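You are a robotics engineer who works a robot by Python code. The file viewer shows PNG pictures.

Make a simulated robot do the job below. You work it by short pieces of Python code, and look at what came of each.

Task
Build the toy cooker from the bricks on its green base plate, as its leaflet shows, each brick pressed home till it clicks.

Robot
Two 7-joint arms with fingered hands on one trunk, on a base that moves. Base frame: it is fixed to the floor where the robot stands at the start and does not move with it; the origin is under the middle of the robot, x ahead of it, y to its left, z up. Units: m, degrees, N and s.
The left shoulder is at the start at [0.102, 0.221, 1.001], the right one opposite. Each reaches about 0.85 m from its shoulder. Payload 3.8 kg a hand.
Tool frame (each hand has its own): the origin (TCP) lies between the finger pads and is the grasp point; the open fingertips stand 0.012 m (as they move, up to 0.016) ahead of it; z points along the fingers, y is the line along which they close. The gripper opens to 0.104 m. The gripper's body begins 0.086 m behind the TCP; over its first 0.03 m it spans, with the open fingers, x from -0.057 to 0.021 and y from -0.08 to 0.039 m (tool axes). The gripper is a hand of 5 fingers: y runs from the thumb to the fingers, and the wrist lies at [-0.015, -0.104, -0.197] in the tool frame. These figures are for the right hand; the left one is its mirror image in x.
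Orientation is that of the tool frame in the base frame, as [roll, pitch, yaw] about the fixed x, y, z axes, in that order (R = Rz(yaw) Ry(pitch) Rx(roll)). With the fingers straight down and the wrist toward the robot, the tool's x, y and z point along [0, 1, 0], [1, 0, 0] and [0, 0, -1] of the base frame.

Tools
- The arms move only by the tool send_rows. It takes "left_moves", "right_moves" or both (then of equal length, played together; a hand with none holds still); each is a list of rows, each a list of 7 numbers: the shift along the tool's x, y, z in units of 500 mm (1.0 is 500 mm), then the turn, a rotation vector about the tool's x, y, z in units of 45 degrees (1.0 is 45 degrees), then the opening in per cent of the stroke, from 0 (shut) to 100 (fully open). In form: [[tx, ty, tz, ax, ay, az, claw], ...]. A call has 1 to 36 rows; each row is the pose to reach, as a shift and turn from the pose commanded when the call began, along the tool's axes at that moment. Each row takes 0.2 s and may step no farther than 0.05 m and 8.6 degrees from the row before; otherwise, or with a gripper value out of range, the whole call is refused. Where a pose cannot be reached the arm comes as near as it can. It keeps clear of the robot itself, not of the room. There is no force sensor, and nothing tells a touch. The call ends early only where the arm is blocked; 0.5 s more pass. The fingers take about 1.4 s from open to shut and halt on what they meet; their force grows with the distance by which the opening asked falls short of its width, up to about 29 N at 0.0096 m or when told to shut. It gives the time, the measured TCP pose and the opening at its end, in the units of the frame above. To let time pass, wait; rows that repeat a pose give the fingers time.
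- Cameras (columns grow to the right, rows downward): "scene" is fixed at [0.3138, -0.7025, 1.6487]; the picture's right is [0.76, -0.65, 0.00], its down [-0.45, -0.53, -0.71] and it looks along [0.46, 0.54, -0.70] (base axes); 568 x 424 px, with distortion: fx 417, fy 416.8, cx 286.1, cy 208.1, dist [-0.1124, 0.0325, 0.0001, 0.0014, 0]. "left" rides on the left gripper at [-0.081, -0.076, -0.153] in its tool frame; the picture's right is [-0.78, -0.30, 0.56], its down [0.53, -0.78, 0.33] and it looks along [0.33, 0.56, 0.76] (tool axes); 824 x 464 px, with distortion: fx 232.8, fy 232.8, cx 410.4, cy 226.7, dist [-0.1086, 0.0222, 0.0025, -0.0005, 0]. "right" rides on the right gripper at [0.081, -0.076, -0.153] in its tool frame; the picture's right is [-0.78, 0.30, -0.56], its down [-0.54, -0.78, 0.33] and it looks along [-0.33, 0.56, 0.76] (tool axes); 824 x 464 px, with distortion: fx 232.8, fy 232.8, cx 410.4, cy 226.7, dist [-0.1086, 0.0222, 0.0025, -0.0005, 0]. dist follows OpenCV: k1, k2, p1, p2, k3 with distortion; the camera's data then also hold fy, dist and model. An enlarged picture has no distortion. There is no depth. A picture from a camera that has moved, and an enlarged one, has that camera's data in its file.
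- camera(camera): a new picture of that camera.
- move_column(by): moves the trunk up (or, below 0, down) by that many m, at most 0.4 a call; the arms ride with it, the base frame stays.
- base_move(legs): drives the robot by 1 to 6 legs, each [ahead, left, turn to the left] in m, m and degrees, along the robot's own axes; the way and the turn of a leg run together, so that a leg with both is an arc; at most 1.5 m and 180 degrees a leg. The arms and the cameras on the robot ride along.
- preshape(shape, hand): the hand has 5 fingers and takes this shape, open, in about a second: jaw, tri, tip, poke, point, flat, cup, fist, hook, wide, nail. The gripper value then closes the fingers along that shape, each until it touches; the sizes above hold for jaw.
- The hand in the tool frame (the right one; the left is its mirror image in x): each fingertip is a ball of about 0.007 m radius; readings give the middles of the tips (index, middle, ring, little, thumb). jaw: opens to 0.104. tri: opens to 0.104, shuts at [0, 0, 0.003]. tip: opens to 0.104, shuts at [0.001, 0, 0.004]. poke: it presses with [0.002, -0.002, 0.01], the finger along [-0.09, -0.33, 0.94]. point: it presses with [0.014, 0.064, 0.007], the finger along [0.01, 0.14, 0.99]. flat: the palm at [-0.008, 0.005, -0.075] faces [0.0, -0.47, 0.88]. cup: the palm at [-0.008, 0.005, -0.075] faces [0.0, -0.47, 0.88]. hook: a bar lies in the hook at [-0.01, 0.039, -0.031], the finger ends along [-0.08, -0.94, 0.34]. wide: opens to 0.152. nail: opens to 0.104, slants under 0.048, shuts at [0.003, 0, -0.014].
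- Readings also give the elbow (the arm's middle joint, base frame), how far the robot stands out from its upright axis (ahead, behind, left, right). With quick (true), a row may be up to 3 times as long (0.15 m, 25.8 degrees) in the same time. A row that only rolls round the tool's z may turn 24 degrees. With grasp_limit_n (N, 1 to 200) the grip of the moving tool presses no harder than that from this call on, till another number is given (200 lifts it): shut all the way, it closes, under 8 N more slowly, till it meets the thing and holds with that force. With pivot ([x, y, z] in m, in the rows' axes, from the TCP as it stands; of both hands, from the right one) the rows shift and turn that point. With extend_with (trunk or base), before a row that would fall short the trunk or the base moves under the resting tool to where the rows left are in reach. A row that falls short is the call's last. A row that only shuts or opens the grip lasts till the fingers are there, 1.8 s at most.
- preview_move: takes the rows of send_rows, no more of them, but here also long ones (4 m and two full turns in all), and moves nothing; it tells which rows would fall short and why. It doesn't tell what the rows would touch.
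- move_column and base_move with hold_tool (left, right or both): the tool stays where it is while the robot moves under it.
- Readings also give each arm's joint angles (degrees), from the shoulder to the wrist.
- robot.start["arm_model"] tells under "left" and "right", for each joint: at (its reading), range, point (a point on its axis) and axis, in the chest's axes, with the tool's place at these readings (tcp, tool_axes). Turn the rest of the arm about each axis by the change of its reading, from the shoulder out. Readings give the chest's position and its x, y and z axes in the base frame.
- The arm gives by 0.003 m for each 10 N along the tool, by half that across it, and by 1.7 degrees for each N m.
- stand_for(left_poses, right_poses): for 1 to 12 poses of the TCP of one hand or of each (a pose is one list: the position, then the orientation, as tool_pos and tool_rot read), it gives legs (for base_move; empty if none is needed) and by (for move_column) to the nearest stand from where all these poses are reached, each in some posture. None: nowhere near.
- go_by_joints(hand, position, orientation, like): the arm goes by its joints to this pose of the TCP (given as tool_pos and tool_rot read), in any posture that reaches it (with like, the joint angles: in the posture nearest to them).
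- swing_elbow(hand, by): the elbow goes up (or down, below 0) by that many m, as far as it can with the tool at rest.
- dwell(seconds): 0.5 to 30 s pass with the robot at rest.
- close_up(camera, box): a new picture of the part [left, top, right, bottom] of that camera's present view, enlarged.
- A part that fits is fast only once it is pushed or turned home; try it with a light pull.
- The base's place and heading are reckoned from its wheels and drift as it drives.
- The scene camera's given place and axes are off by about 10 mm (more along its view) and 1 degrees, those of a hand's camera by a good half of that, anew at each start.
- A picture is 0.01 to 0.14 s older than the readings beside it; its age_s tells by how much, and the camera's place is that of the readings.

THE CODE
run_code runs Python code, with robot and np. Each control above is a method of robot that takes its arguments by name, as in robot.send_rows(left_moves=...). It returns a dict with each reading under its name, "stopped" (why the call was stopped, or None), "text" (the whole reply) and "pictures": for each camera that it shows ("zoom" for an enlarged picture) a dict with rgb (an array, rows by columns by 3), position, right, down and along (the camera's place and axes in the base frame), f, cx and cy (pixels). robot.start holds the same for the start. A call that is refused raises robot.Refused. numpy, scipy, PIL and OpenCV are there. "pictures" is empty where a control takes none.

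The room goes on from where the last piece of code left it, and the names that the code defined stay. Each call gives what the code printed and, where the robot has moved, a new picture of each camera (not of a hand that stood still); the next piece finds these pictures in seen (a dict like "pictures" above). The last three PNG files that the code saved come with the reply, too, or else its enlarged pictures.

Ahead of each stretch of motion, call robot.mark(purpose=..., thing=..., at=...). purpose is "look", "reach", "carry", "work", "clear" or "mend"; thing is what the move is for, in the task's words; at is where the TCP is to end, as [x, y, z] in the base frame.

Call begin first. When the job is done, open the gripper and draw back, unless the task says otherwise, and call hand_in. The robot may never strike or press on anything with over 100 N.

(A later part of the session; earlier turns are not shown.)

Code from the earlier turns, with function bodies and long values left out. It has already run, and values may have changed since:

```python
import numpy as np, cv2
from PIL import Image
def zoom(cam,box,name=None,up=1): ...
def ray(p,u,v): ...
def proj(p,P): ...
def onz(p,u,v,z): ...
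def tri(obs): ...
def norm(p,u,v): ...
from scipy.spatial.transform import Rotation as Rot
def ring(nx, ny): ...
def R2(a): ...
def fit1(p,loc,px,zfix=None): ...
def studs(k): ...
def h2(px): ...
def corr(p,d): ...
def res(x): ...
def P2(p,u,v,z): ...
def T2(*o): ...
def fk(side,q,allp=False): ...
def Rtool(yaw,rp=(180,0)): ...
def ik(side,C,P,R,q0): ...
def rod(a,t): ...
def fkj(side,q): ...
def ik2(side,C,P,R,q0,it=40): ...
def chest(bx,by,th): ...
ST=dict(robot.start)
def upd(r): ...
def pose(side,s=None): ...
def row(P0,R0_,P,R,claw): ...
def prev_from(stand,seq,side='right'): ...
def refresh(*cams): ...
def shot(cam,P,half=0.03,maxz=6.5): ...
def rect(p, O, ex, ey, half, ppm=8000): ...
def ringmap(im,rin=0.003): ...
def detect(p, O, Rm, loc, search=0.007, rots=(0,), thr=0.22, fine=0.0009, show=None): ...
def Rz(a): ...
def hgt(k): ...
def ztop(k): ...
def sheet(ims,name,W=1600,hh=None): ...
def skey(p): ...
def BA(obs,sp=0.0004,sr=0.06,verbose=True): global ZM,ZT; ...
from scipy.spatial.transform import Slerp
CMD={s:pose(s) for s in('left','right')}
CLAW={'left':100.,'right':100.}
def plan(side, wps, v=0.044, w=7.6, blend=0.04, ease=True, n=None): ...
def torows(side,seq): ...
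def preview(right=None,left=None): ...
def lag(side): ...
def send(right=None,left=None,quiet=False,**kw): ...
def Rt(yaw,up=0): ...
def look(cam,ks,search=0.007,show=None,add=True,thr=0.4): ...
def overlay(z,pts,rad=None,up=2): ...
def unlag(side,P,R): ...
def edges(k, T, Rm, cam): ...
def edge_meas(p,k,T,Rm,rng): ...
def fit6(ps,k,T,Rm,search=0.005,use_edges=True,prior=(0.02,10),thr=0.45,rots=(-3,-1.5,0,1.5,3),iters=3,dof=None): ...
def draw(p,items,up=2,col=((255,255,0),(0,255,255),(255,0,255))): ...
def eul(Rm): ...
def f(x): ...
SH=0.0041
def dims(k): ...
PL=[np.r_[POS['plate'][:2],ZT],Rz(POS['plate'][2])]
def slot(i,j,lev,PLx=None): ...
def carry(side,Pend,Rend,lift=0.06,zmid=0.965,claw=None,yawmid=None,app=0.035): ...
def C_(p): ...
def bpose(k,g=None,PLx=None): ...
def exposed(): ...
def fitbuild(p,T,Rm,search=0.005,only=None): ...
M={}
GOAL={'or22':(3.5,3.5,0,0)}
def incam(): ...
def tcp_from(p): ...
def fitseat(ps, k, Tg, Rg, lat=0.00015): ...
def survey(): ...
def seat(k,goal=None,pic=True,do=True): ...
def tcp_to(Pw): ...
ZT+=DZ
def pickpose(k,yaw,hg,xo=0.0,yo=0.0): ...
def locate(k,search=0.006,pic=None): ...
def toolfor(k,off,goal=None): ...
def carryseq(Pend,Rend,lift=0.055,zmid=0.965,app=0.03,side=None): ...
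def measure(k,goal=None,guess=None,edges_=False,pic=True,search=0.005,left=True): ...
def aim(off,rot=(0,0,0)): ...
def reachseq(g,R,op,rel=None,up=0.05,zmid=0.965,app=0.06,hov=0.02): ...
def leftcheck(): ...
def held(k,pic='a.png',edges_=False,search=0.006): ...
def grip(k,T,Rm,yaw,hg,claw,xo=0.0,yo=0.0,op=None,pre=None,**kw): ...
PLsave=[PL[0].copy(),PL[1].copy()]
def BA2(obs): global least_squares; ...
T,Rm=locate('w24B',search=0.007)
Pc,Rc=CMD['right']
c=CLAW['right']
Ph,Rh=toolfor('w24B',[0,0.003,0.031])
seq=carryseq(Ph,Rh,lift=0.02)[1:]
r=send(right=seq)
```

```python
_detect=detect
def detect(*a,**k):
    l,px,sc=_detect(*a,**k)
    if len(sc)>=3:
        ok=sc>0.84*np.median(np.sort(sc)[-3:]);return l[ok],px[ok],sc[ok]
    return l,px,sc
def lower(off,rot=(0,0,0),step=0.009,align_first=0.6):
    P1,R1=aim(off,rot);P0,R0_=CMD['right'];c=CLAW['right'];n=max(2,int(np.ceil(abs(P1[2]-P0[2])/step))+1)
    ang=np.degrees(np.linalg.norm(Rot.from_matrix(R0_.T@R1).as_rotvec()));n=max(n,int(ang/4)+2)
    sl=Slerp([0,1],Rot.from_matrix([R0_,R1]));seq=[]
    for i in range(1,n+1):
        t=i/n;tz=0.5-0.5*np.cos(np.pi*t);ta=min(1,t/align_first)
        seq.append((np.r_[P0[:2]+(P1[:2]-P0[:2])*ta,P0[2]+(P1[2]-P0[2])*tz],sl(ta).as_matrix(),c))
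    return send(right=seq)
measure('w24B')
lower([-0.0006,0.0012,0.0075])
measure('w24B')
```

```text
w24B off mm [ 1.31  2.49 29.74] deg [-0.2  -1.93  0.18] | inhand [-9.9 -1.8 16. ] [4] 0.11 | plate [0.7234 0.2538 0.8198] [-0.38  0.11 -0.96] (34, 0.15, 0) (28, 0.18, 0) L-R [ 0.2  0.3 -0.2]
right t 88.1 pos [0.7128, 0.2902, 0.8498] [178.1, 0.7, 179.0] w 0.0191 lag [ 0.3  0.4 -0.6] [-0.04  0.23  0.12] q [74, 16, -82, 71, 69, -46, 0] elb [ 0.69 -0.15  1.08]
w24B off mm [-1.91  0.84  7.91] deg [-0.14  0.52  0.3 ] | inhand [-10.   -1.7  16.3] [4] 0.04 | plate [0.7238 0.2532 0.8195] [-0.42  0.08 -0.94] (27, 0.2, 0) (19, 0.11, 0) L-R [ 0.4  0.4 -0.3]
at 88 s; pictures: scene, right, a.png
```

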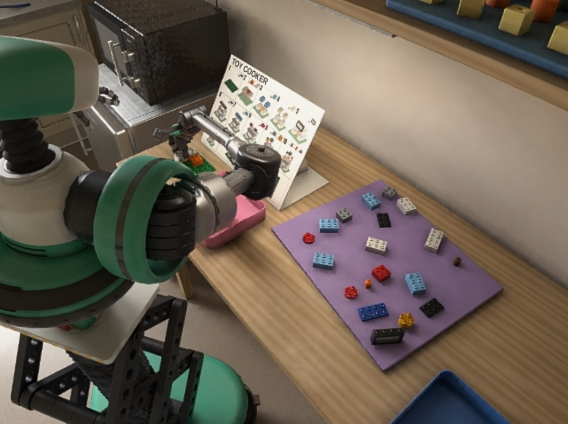

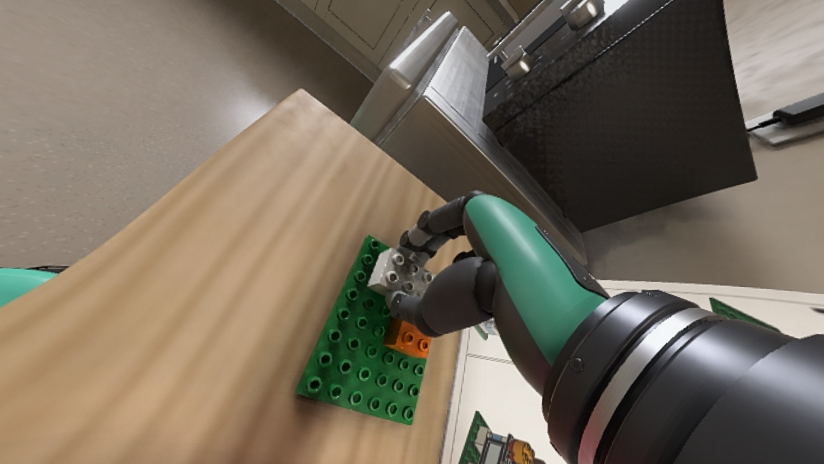

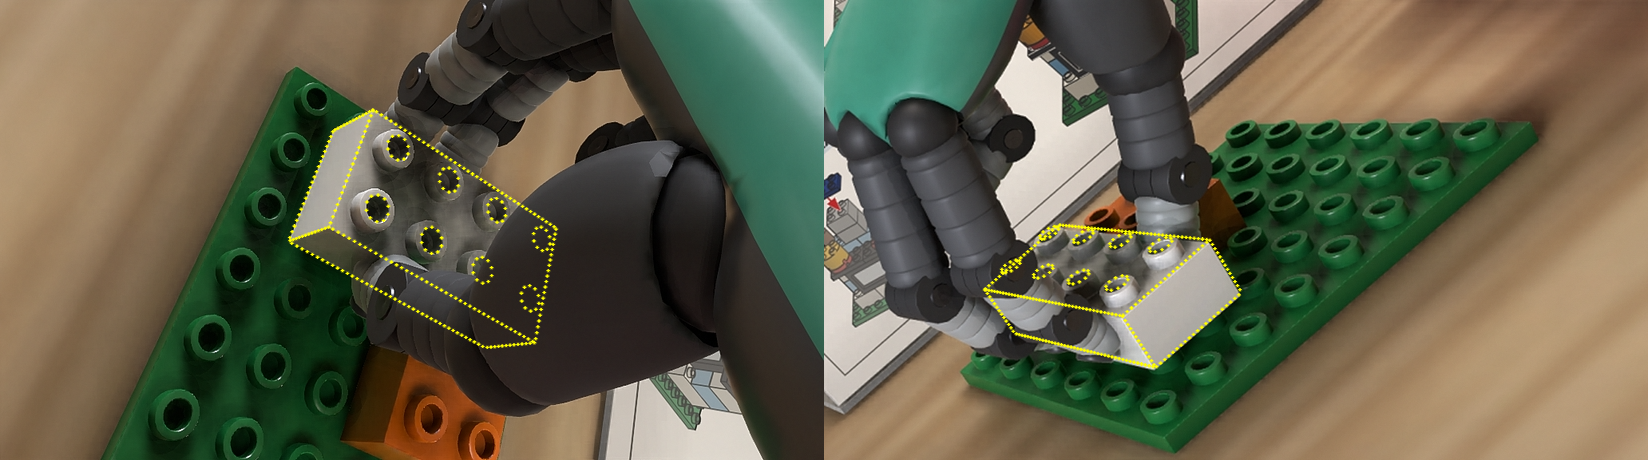

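```python
def detect(p,O,Rm,loc,**k):
    l,px,sc=_detect(p,O,Rm,loc,**k)
    if 3<=len(sc) and len(loc)<=8:
        ok=sc>0.84*np.median(np.sort(sc)[-3:]);return l[ok],px[ok],sc[ok]
    return l,px,sc
def setdown(off=(0,0),h1=0.0055,h2=0.0005):
    c=CLAW['right'];P1,R1=aim([off[0],off[1],min(h1,M['d'][2])]);P2_,R2_=aim([off[0],off[1],h2])
    return send(right=[(P1,R1,c),(P1*.6+P2_*.4,R1,c),(P2_,R2_,c)])
robot.mark(purpose='work',thing='white 2x4 brick',at=aim([0,0,0])[0].tolist())
setdown((0,0.0002),h1=0.007)
measure('w24B')
```

```text
right t 89.2 pos [0.7142, 0.2896, 0.8452] [177.7, 1.3, 178.6] w 0.02 lag [-0.1  0.5  2.3] [0.22 0.15 0.03] q [74, 16, -82, 71, 68, -46, 0] elb [ 0.69 -0.15  1.08]
w24B off mm [-0.49 -0.75  4.44] deg [-0.04 -0.24 -0.07] | inhand [-9.9 -1.7 14.9] [4] 0.05 | plate [0.7241 0.2544 0.8202] [-0.37  0.09 -1.36] (28, 0.16, 0) (27, 0.2, 1) L-R [-0.3  0.1 -0.8]
at 89 s; pictures: scene, right, a.png
```

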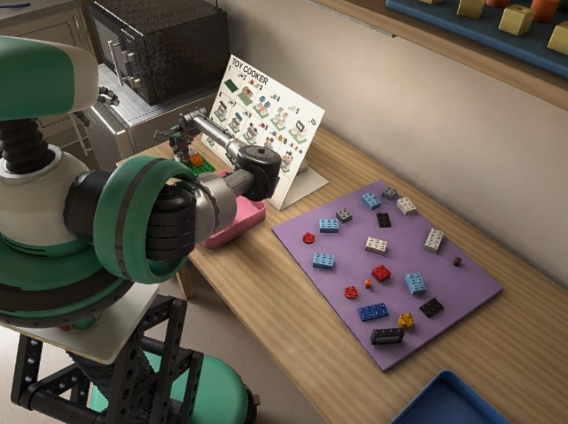

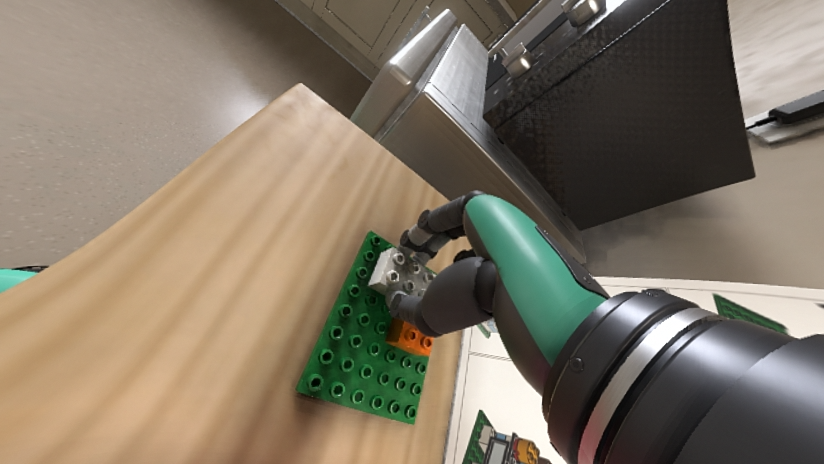

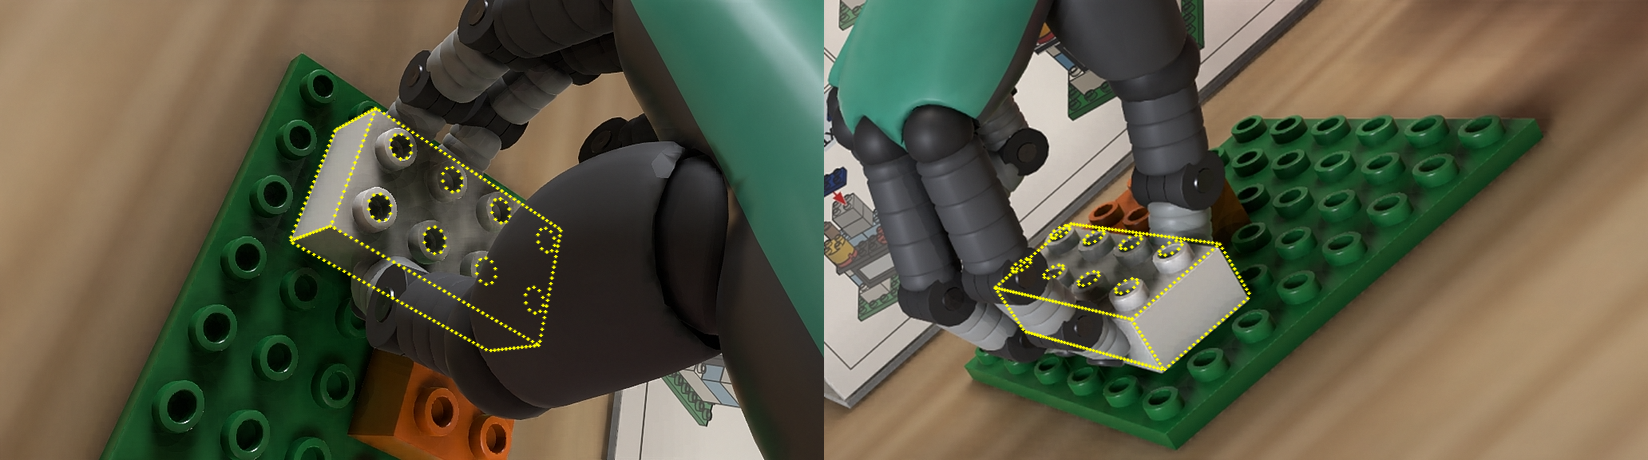

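```python
Pc,Rc=CMD['right'];c=CLAW['right']
r=send(right=[(Pc+[0.0008,0.0012,0.0005],Rc,c),(Pc+[0.0008,0.0012,-0.0005],Rc,c)])
measure('w24B')
```

```text
right t 90.1 pos [0.7161, 0.29, 0.843] [177.9, 1.3, 178.7] w 0.0208 lag [ 1.  -0.3  0.6] [0.02 0.15 0.12] q [74, 15, -82, 70, 68, -46, 0] elb [ 0.69 -0.15  1.08]
w24B off mm [-0.41 -0.51  4.11] deg [-0.21 -0.11 -0.03] | inhand [-9.5 -2.3 14.3] [4] 0.06 | plate [0.7251 0.2557 0.8194] [-0.28 -0.06 -1.56] (28, 0.15, 0) (27, 0.2, 1) L-R [ 0.  -1.8 -0.5]
at 90 s; pictures: scene, a.png
```

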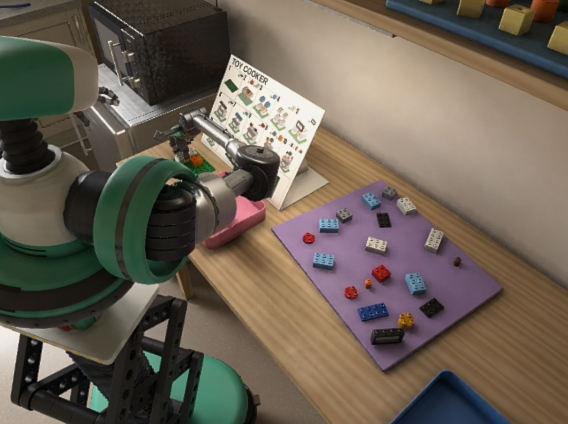

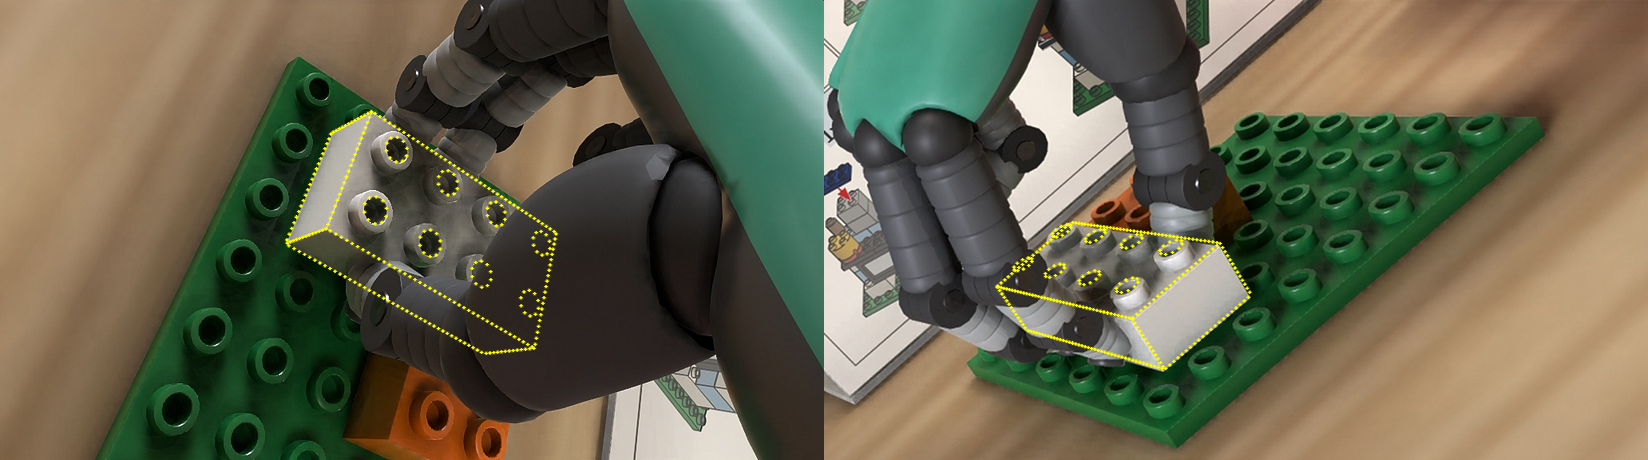

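```python
zl2=shot('left',M['T']+[0,0,0.008],0.04);zl2['fix']=M['zl']['fix']
T,Rm,info=fit6([M['zb'],zl2],'w24B',M['T'],M['Rm'],use_edges=True,search=0.001,rots=(0,));print(M['Rp'].T@(T-M['Tg'])*1e3,eul(Rm),info)
T,Rm,info=fit6([M['zb'],zl2],'w24B',M['T'],M['Rm'],use_edges=False,search=0.001,rots=(0,));print(M['Rp'].T@(T-M['Tg'])*1e3,eul(Rm),info)
Image.fromarray(draw(zl2,[('w24B',M['Tg']+[0,0,0.0033],M['Rg'])],2)).save('b.png')
```

```text
[-0.01830823 -0.00546204  3.49516083] [-0.11 -0.41 -1.35] {'ns': [4, 4], 'rs': 0.42, 'ne': 167, 'sd': [0.04, 0.04, 0.04, 0.12, 0.07, 0.07]}
[0.00503167 0.00349586 3.42719826] [-0.02 -0.27 -1.7 ] {'ns': [4, 4], 'rs': 0.21, 'ne': 0, 'sd': [0.11, 0.16, 0.04, 0.36, 0.18, 0.1]}
at 90 s; pictures: b.png
```

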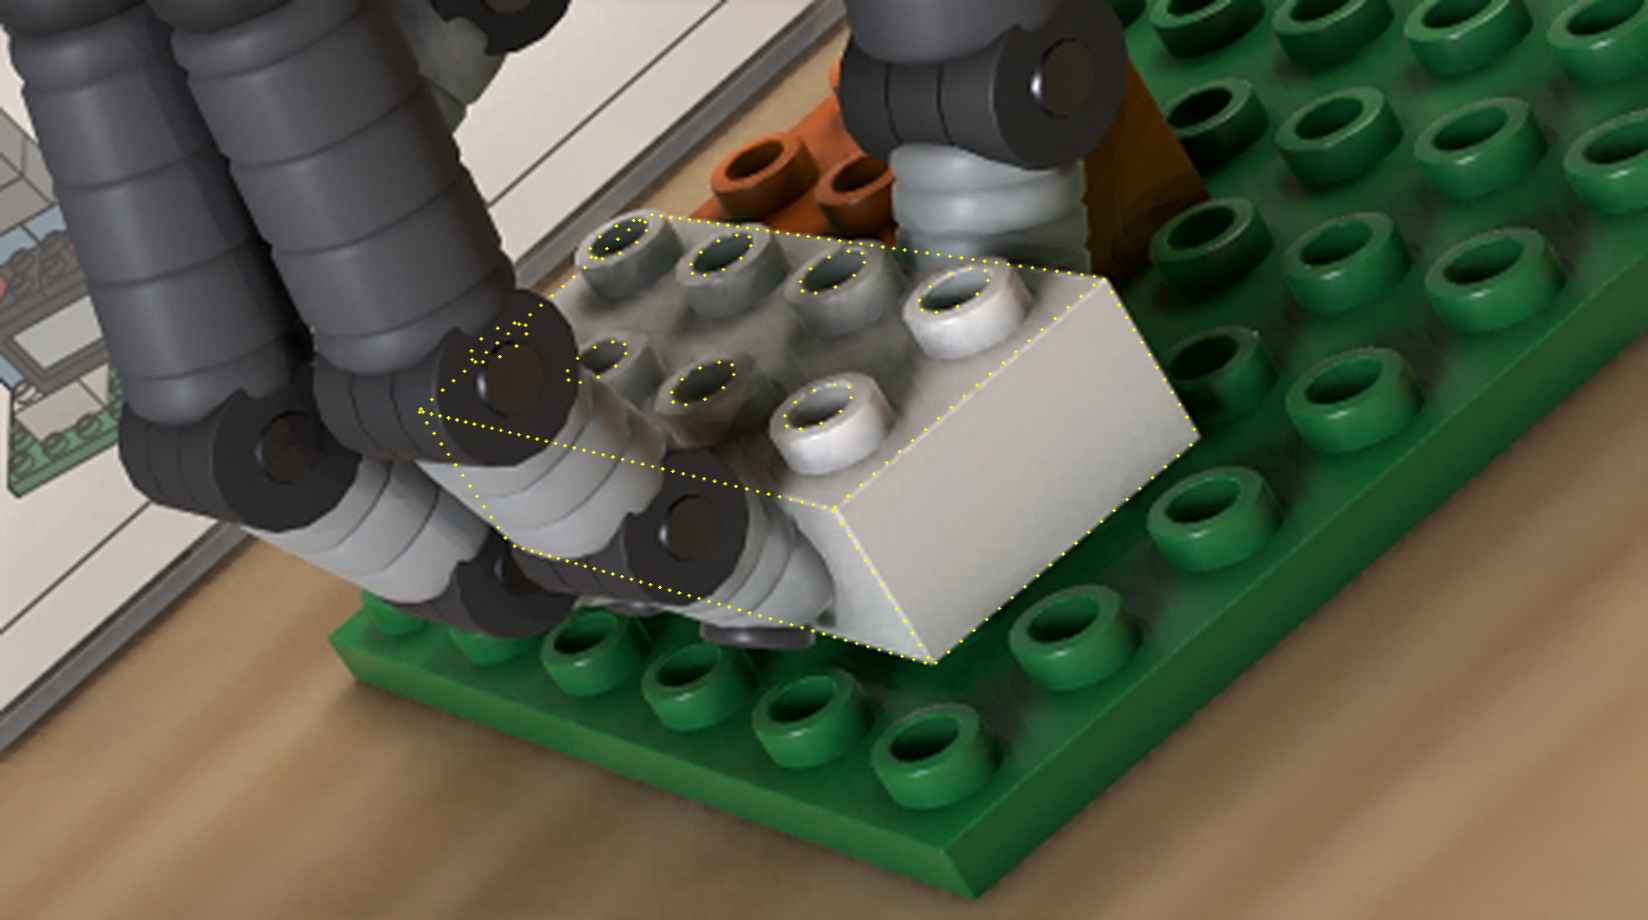

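```python
def measure(k,goal=None,guess=None,edges_=False,pic=True,search=0.005):
    goal=goal or GOAL[k];s=survey();P,R=M['tcp']
    T,Rm=guess if guess is not None else (P+R@M['inh'][0],R@M['inh'][1])
    hb=max(dims(k)[:2])/2+0.008
    zb=shot('right',T+Rm[:,2]*hgt(k)*.7,hb);Rp=M['Rp']
    zl=shot('left',T+Rm[:,2]*hgt(k)*.5,max(hb,0.035));zl['fix']=M['zl']['fix']
    T,Rm,i0=fit6([zb],k,T,Rm,use_edges=edges_,search=search,rots=(-4,-2,0,2,4))
    T,Rm,info=fit6([zb,zl],k,T,Rm,use_edges=edges_,search=0.0012,rots=(0,),iters=2)
    if len(info['ns'])<2 or info['ns'][-1]<2: T,Rm,info=fit6([zb,zl],k,T,Rm,use_edges=True,search=0.0008,rots=(0,),iters=3)
    Tg,Rg=bpose(k,goal,(M['Tp'],Rp));d=Rp.T@(T-Tg);a=np.degrees(Rot.from_matrix(Rp.T@Rm@Rg.T@Rp).as_rotvec())
    M.update(inh=(R.T@(T-P),R.T@Rm),T=T,Rm=Rm,Tg=Tg,Rg=Rg,d=d,a=a,zb=zb,zl2=zl,k=k,info=info)
    print(k,'off mm',np.round(d*1e3,2),'deg',np.round(a,2),'| inhand',np.round(M['inh'][0]*1e3,1),info['ns'],info['rs'],info['ne'],'|',s)
    if pic: sheet([draw(zb,[(k,T,Rm)],1),draw(zl,[(k,T,Rm)],1)],'a.png',W=1700)
    return d,a
def toppress(k,rel,at=(0,0),lagz=0.010,shut=3,yaw=None,clear=0.005,h=0.0035,dy=0.0):
    # let go, rise, shut in the air, press on the studs
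    Pc,Rc=CMD['right'];Pw,Rw=M['tcp'];Rp=M['Rp']
    if yaw is None: yaw=eul(Rp)[2]+90*np.round((eul(Rw)[2]-eul(Rp)[2])/90)
    Rl=Rt(yaw)
    top=tcp_to(M['Tg']+Rp@[at[0],at[1],0]+[0,0,hgt(k)+SH+0.010])
    up=top+[0,0,h+0.003+clear];Pz=np.r_[Pc[:2],up[2]]
    seq=[(Pc+[0,0,0.0005],Rc,rel),(Pc*.45+Pz*.55,Rc,rel),(Pz*.6+up*.4,Rl,rel-4),(up,Rl,rel-12),(up,Rl,shut),(top+[0,0,h],Rl,shut),(top+[0,0,-lagz*.4],Rl,shut),(top+[0,0,-lagz],Rl,shut)]
    return send(right=seq)
toppress('w24B',42)
seat('w24B')
```

```text
right t 94.6 pos [0.7258, 0.2931, 0.8607] [179.1, 0.0, 178.6] w 0.0029 lag [ 0.5  4.4 13.3] [ 0.9  -0.02  0.16] q [76, 14, -81, 66, 73, -48, -4] elb [ 0.68 -0.14  1.09]
w24B SEAT off mm [-0.23  0.51  1.74] deg [ 0.41  0.61 -0.18] [] 118 tcp-slot [ 0.1  5.8 35.1] plate [0.7248 0.2544 0.819 ] [-0.15 -0.14 -1.3 ] (31, 0.2, 0) (32, 0.18, 0) L-R [-0.8  0.5  0.9]
at 95 s; pictures: scene, right, a.png
```

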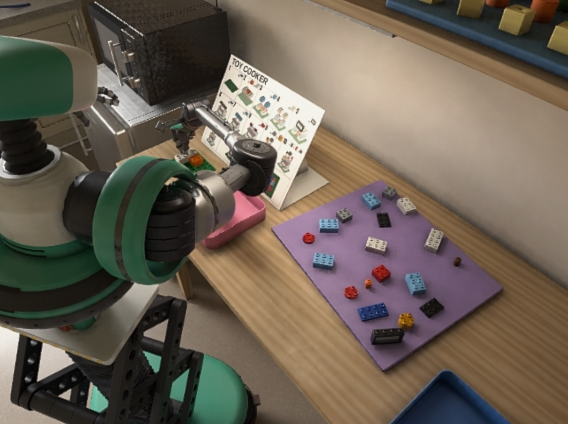

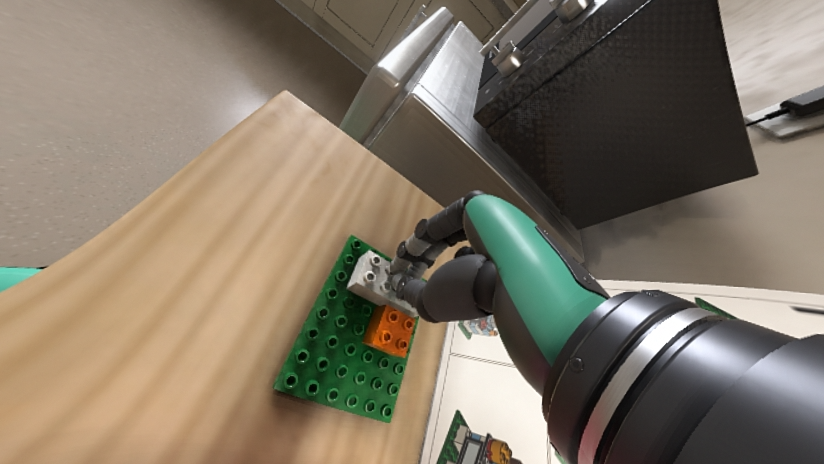

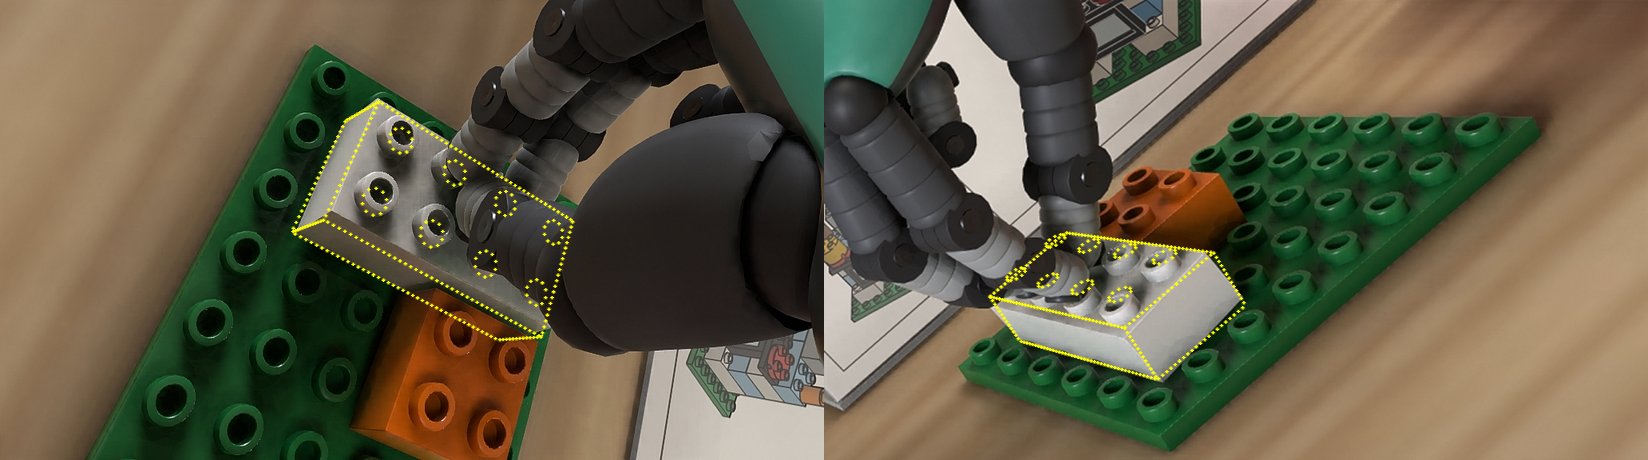

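```python
zl2=shot('left',M['Tg']+[0,0,0.010],0.04);zl2['fix']=M['zl']['fix'];zb=M['zb']
T,Rm,info=fit6([zb,zl2],'w24B',M['Tg']+[0,0,0.001],M['Rg'],use_edges=True,search=0.003,rots=(0,),dof=np.r_[.0005,.0005,.003,np.radians([4,4,.5])],iters=4);print(M['Rp'].T@(T-M['Tg'])*1e3,eul(M['Rp'].T@Rm),info)
Image.fromarray(draw(zl2,[('w24B',T,Rm)],2)).save('a.png');Image.fromarray(draw(zb,[('w24B',T,Rm)],2)).save('b.png');print(ST['right_fingertips'])
```

```text
[-0.11064462 -0.20179308  2.16868117] [-7.31  0.26  0.08] {'ns': [3, 3], 'rs': 0.82, 'ne': 264, 'sd': [0.03, 0.03, 0.04, 0.09, 0.09, 0.05]}
[[0.0077, 0.0051, 0.0025], [-0.0091, 0.0058, 0.0027], [-0.025, -0.0066, -0.0559], [-0.0362, -0.008, -0.0617], [0.0007, -0.0067, 0.0021]]
at 95 s; pictures: a.png, b.png
```

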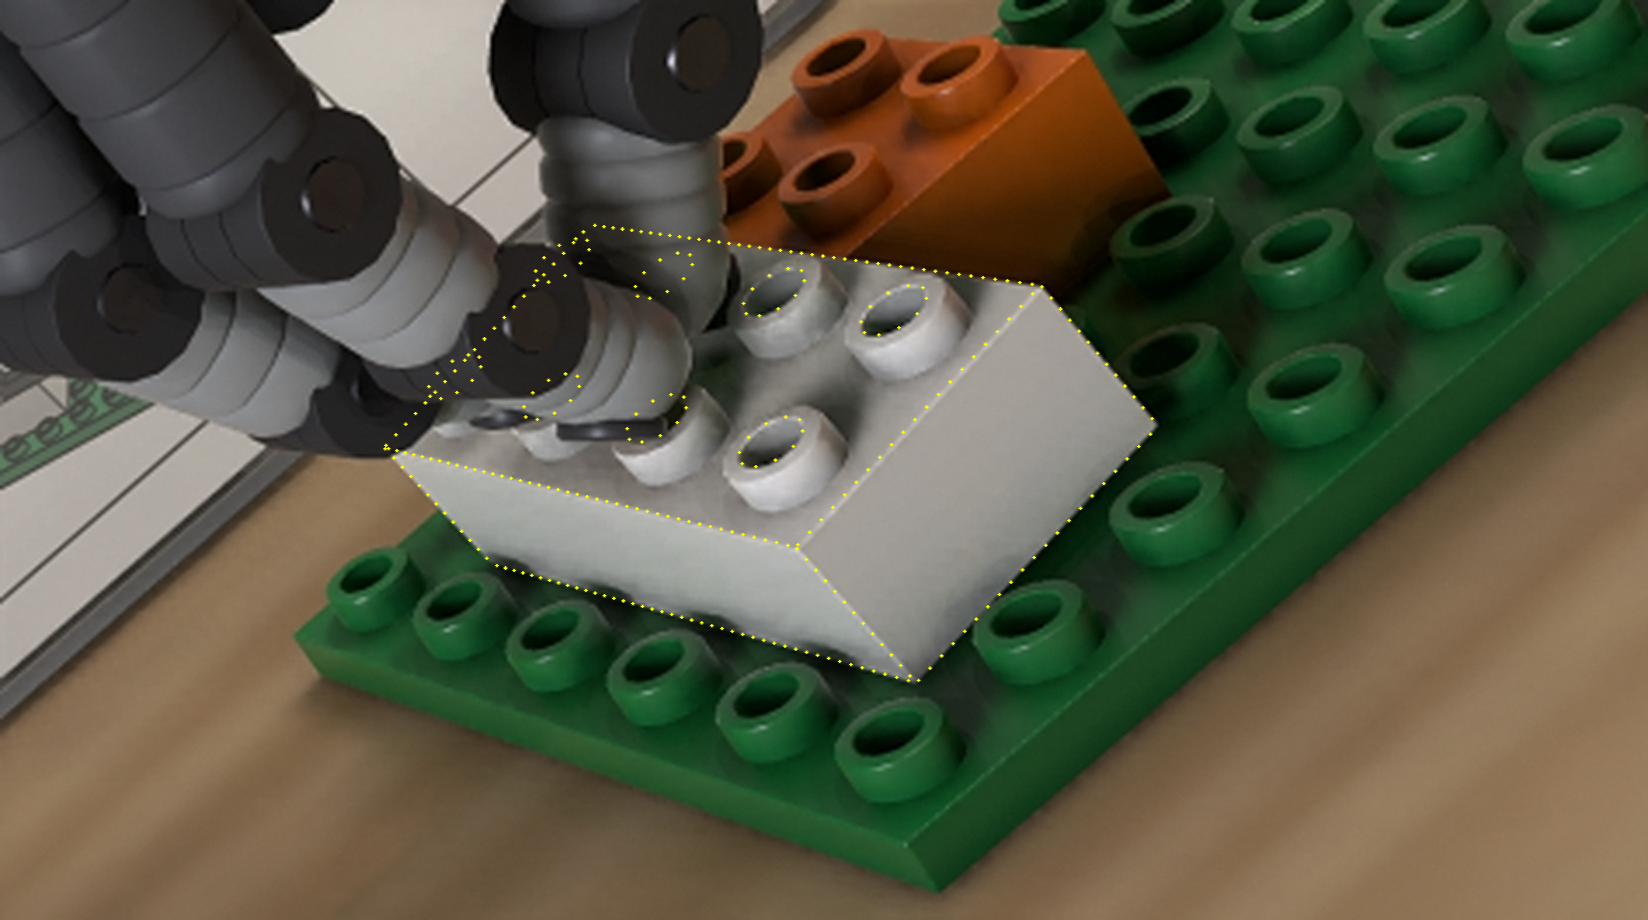

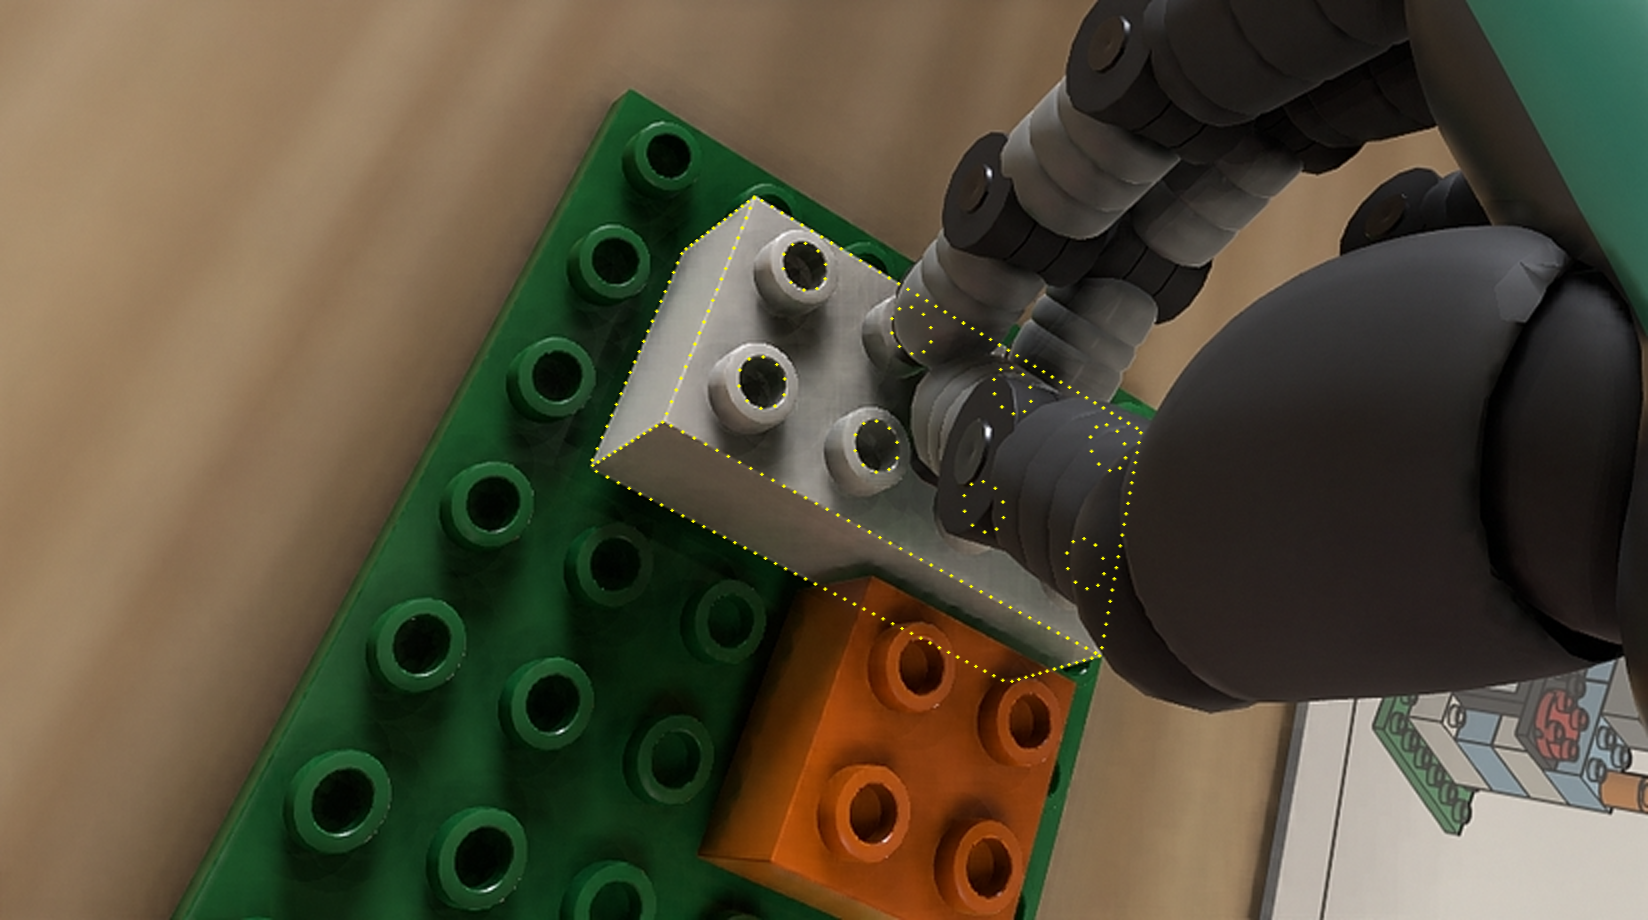

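```python
Pc,Rc=CMD['right']
top=Pc+[0,-0.0024,0.0098]     # seated-touch command, centred
ty=Rc[:,1]
seq=[(Pc+[0,0,0.012],Rc,3),(Pc+[0,0,0.019],Rc,3),(top+[0,0,0.009],Rc,3),(top+[0,0,0.003],Rc,3),(top+[0,0,-0.004]-ty*0.0016,Rc,3),(top+[0,0,-0.010]-ty*0.0034,Rc,3)]
r=send(right=seq)
def fitseat(ps,k,Tg,Rg):
    best=None
    for h0 in(0,0.0017,0.0035):
      for rx,ry in([(0,0)] if h0!=0.0017 else [(0,0),(6,0),(-6,0),(0,3.5),(0,-3.5)]):
        R1=M['Rp']@Rot.from_rotvec(np.radians([rx,ry,0])).as_matrix()@M['Rp'].T@Rg;T1=Tg+Rg[:,2]*h0;n=0
        for p in ps:
            L,px,nn=edge_meas(p,k,T1,R1,4)
            if len(L): n+=np.exp(-(((proj(C_(p),L@R1.T+T1)-px)*nn).sum(1)/2.0)**2).sum()
        if best is None or n>best[0]: best=(n,T1,R1)
    return fit6(ps,k,best[1],best[2],search=0.001,rots=(0,),use_edges=True,thr=0.55,iters=4,dof=np.r_[.0002,.0002,0.002,np.radians([3,3,.3])])
def seat(k,goal=None,pic=True,do=True):
    goal=goal or GOAL[k];s=survey() if do else ''
    Tg,Rg=bpose(k,goal,(M['Tp'],M['Rp']));hb=max(dims(k)[:2])/2+0.008
    zb=shot('right',Tg+[0,0,hgt(k)*.6],hb);zl=shot('left',Tg+[0,0,hgt(k)*.5],max(hb,0.035));zl['fix']=M['zl']['fix']
    T,Rm,info=fitseat([zb,zl],k,Tg,Rg);Rp=M['Rp']
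    d=Rp.T@(T-Tg);a=np.degrees(Rot.from_matrix(Rp.T@Rm@Rg.T@Rp).as_rotvec())
    M.update(T=T,Rm=Rm,Tg=Tg,Rg=Rg,d=d,a=a,zb=zb,zl2=zl)
    print(k,'SEAT off mm',np.round(d*1e3,2),'deg',np.round(a,2),info['ns'],info['ne'],'tcp-slot',np.round(Rp.T@(M['tcp'][0]-Tg)*1e3,1),s)
    if pic: sheet([draw(zb,[(k,Tg,Rg)],1),draw(zl,[(k,Tg,Rg)],1)],'a.png',W=1700)
    return d,a
seat('w24B')
```

```text
right t 96.3 pos [0.7257, 0.2841, 0.8598] [179.9, 0.0, 178.6] w 0.004 lag [ 0.5  1.2 12.6] [ 0.1  -0.    0.16] q [75, 15, -81, 68, 72, -49, -4] elb [ 0.69 -0.14  1.09]
w24B SEAT off mm [ 0.13 -0.06 -0.34] deg [-6.42  0.27 -0.4 ] [2, 1] 38 tcp-slot [-1.4 -3.9 33. ] plate [0.7272 0.2542 0.8194] [-0.35  0.01 -0.61] (23, 0.25, 0) (24, 0.13, 0) L-R [-0.6  0.   0.2]
at 96 s; pictures: scene, right, a.png
```

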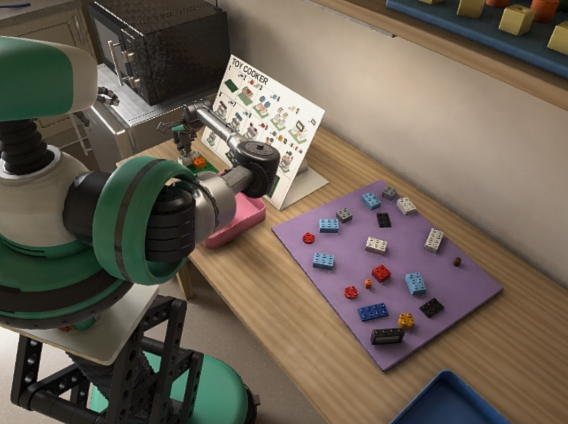

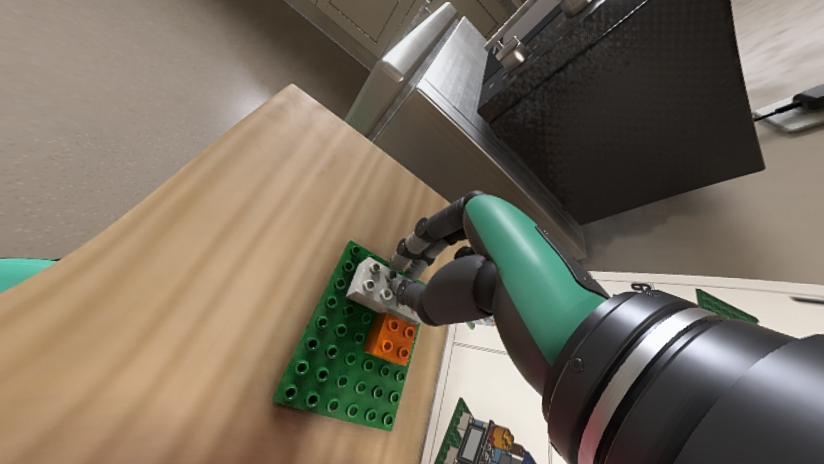

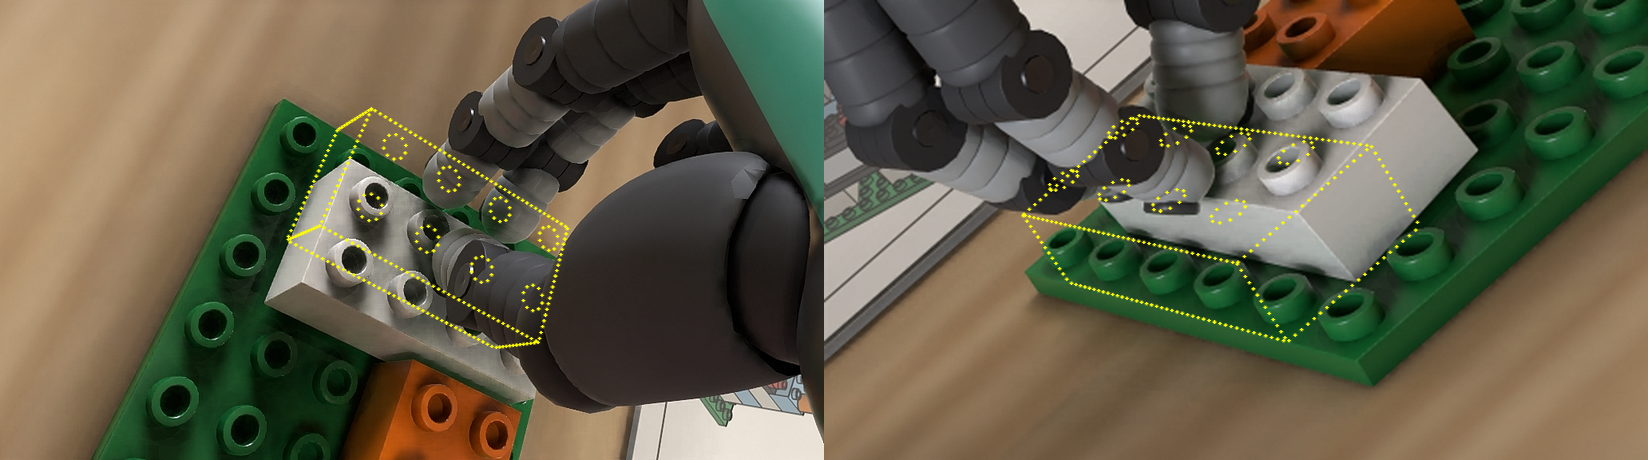

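```python
PL[0]=PL[0]+[0,-0.016,0]
seat('w24B')
Image.fromarray(draw(M['zl2'],[('w24B',M['T'],M['Rm'])],2)).save('b.png');print(ST['right_fingertips'])
```

```text
w24B SEAT off mm [-0.15 -0.18  1.85] deg [-7.3   0.32  0.12] [3, 3] 228 tcp-slot [-1.5 12.1 33.1] plate [0.7271 0.2382 0.8194] [-0.33 -0.01 -0.61] (31, 0.2, 0) (32, 0.2, 0) L-R [-0.6  0.   0.3]
[[0.0084, 0.0094, 0.0038], [-0.009, 0.0089, 0.0046], [-0.025, -0.0066, -0.0559], [-0.0362, -0.008, -0.0617], [-0.0014, -0.0081, 0.0021]]
at 96 s; pictures: a.png, b.png
```

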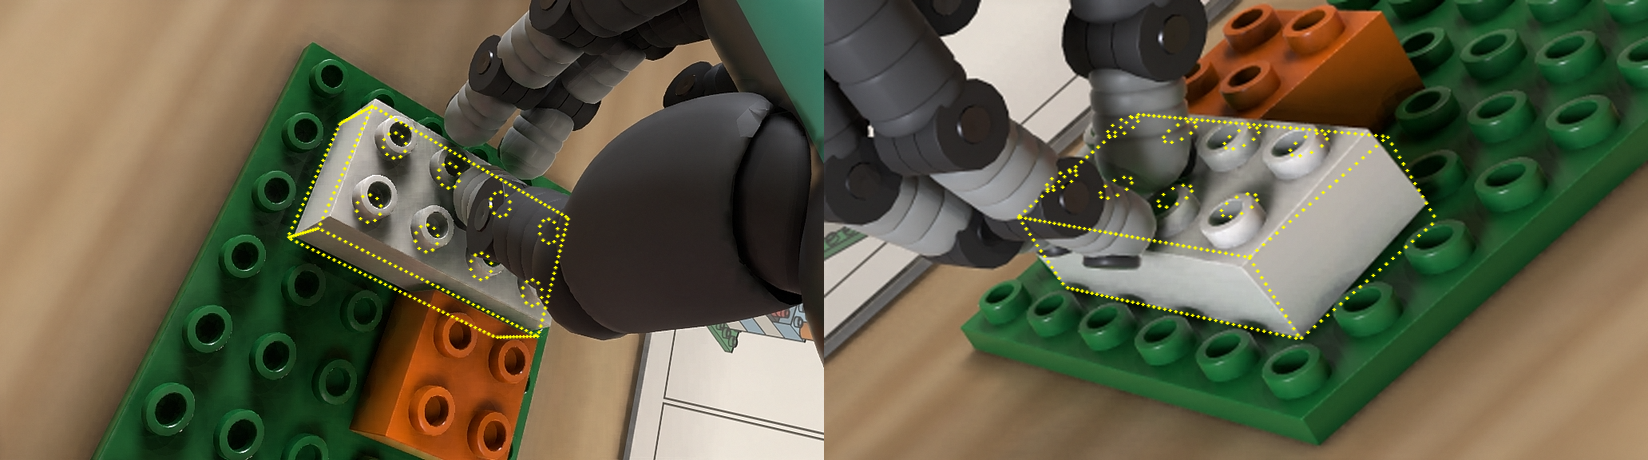

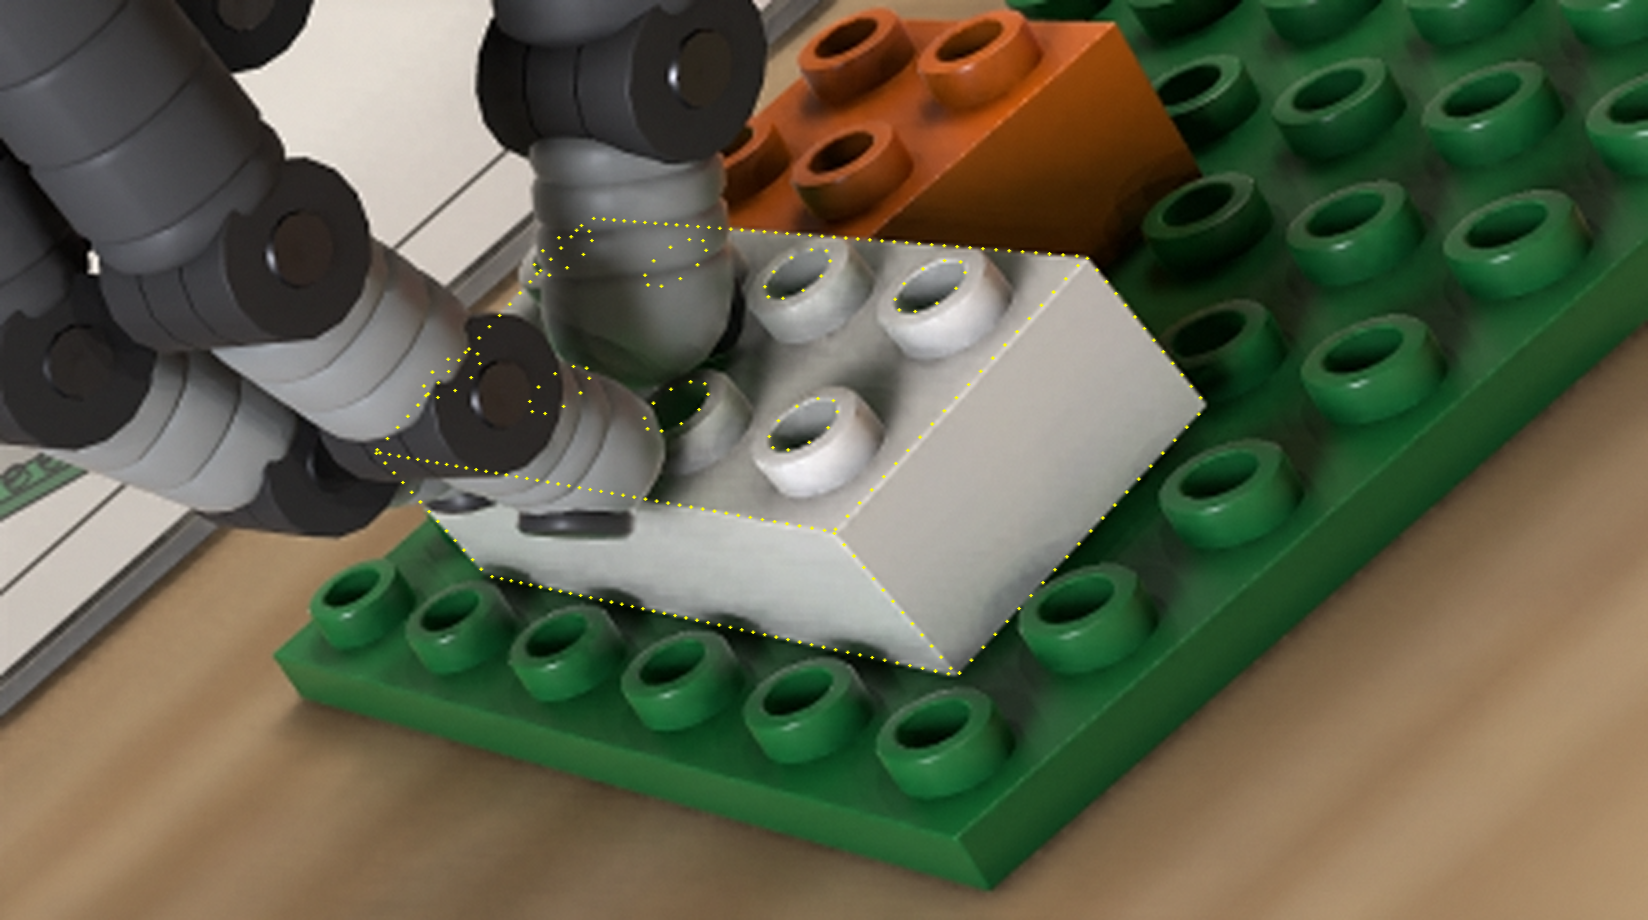

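```python
Pc,Rc=CMD['right']
robot.mark(purpose='mend',thing='white 2x4 brick',at=(M['Tg']+[0,0,0.03]).tolist())
r=send(right=[(Pc+[0,0.001,0.012],Rc,3),(Pc+[0,0.0012,0.022],Rc,3),(Pc+[0,-0.003,0.031],Rc,3)])
r=upd(robot.preshape(shape='poke',hand='right'));print(r['right_fingertips'],r['right_width'],r['right_tool_pos'])
seat('w24B')
P,R=M['tcp'];tips=[P+R@np.array(t) for t in np.array(ST['right_fingertips'])]
z1=shot('left',P+[0,0,0.0],0.05);z1['fix']=M['zl']['fix'];z2=shot('right',P+[0,0,-0.005],0.04)
sheet([overlay(z1,tips,0.007,2),overlay(z2,tips,0.007,2)],'b.png',W=1700)
```

```text
right t 97.4 pos [0.7268, 0.2804, 0.8767] [-179.8, -0.1, 178.6] w 0.0027 lag [ 1.6  0.5 -1.5] [-0.2   0.11  0.16] q [77, 17, -81, 72, 73, -51, -2] elb [ 0.69 -0.15  1.1 ]
[[0.0019, 0.0033, 0.0035], [-0.0092, -0.004, -0.0437], [-0.0259, -0.0068, -0.0496], [-0.0388, -0.0082, -0.0575], [0.0119, 0.0016, -0.0382]] 0.0 [0.7264, 0.28, 0.8763]
w24B SEAT off mm [-0.08 -0.1   2.01] deg [-7.15 -0.01  0.25] [5, 7] 259 tcp-slot [-1.4  7.3 52. ] plate [0.7269 0.2387 0.8202] [-0.41 -0.01 -0.57] (31, 0.21, 0) (33, 0.21, 1) L-R [-0.8  0.7 -0.9]
at 99 s; pictures: scene, right, a.png, b.png
```

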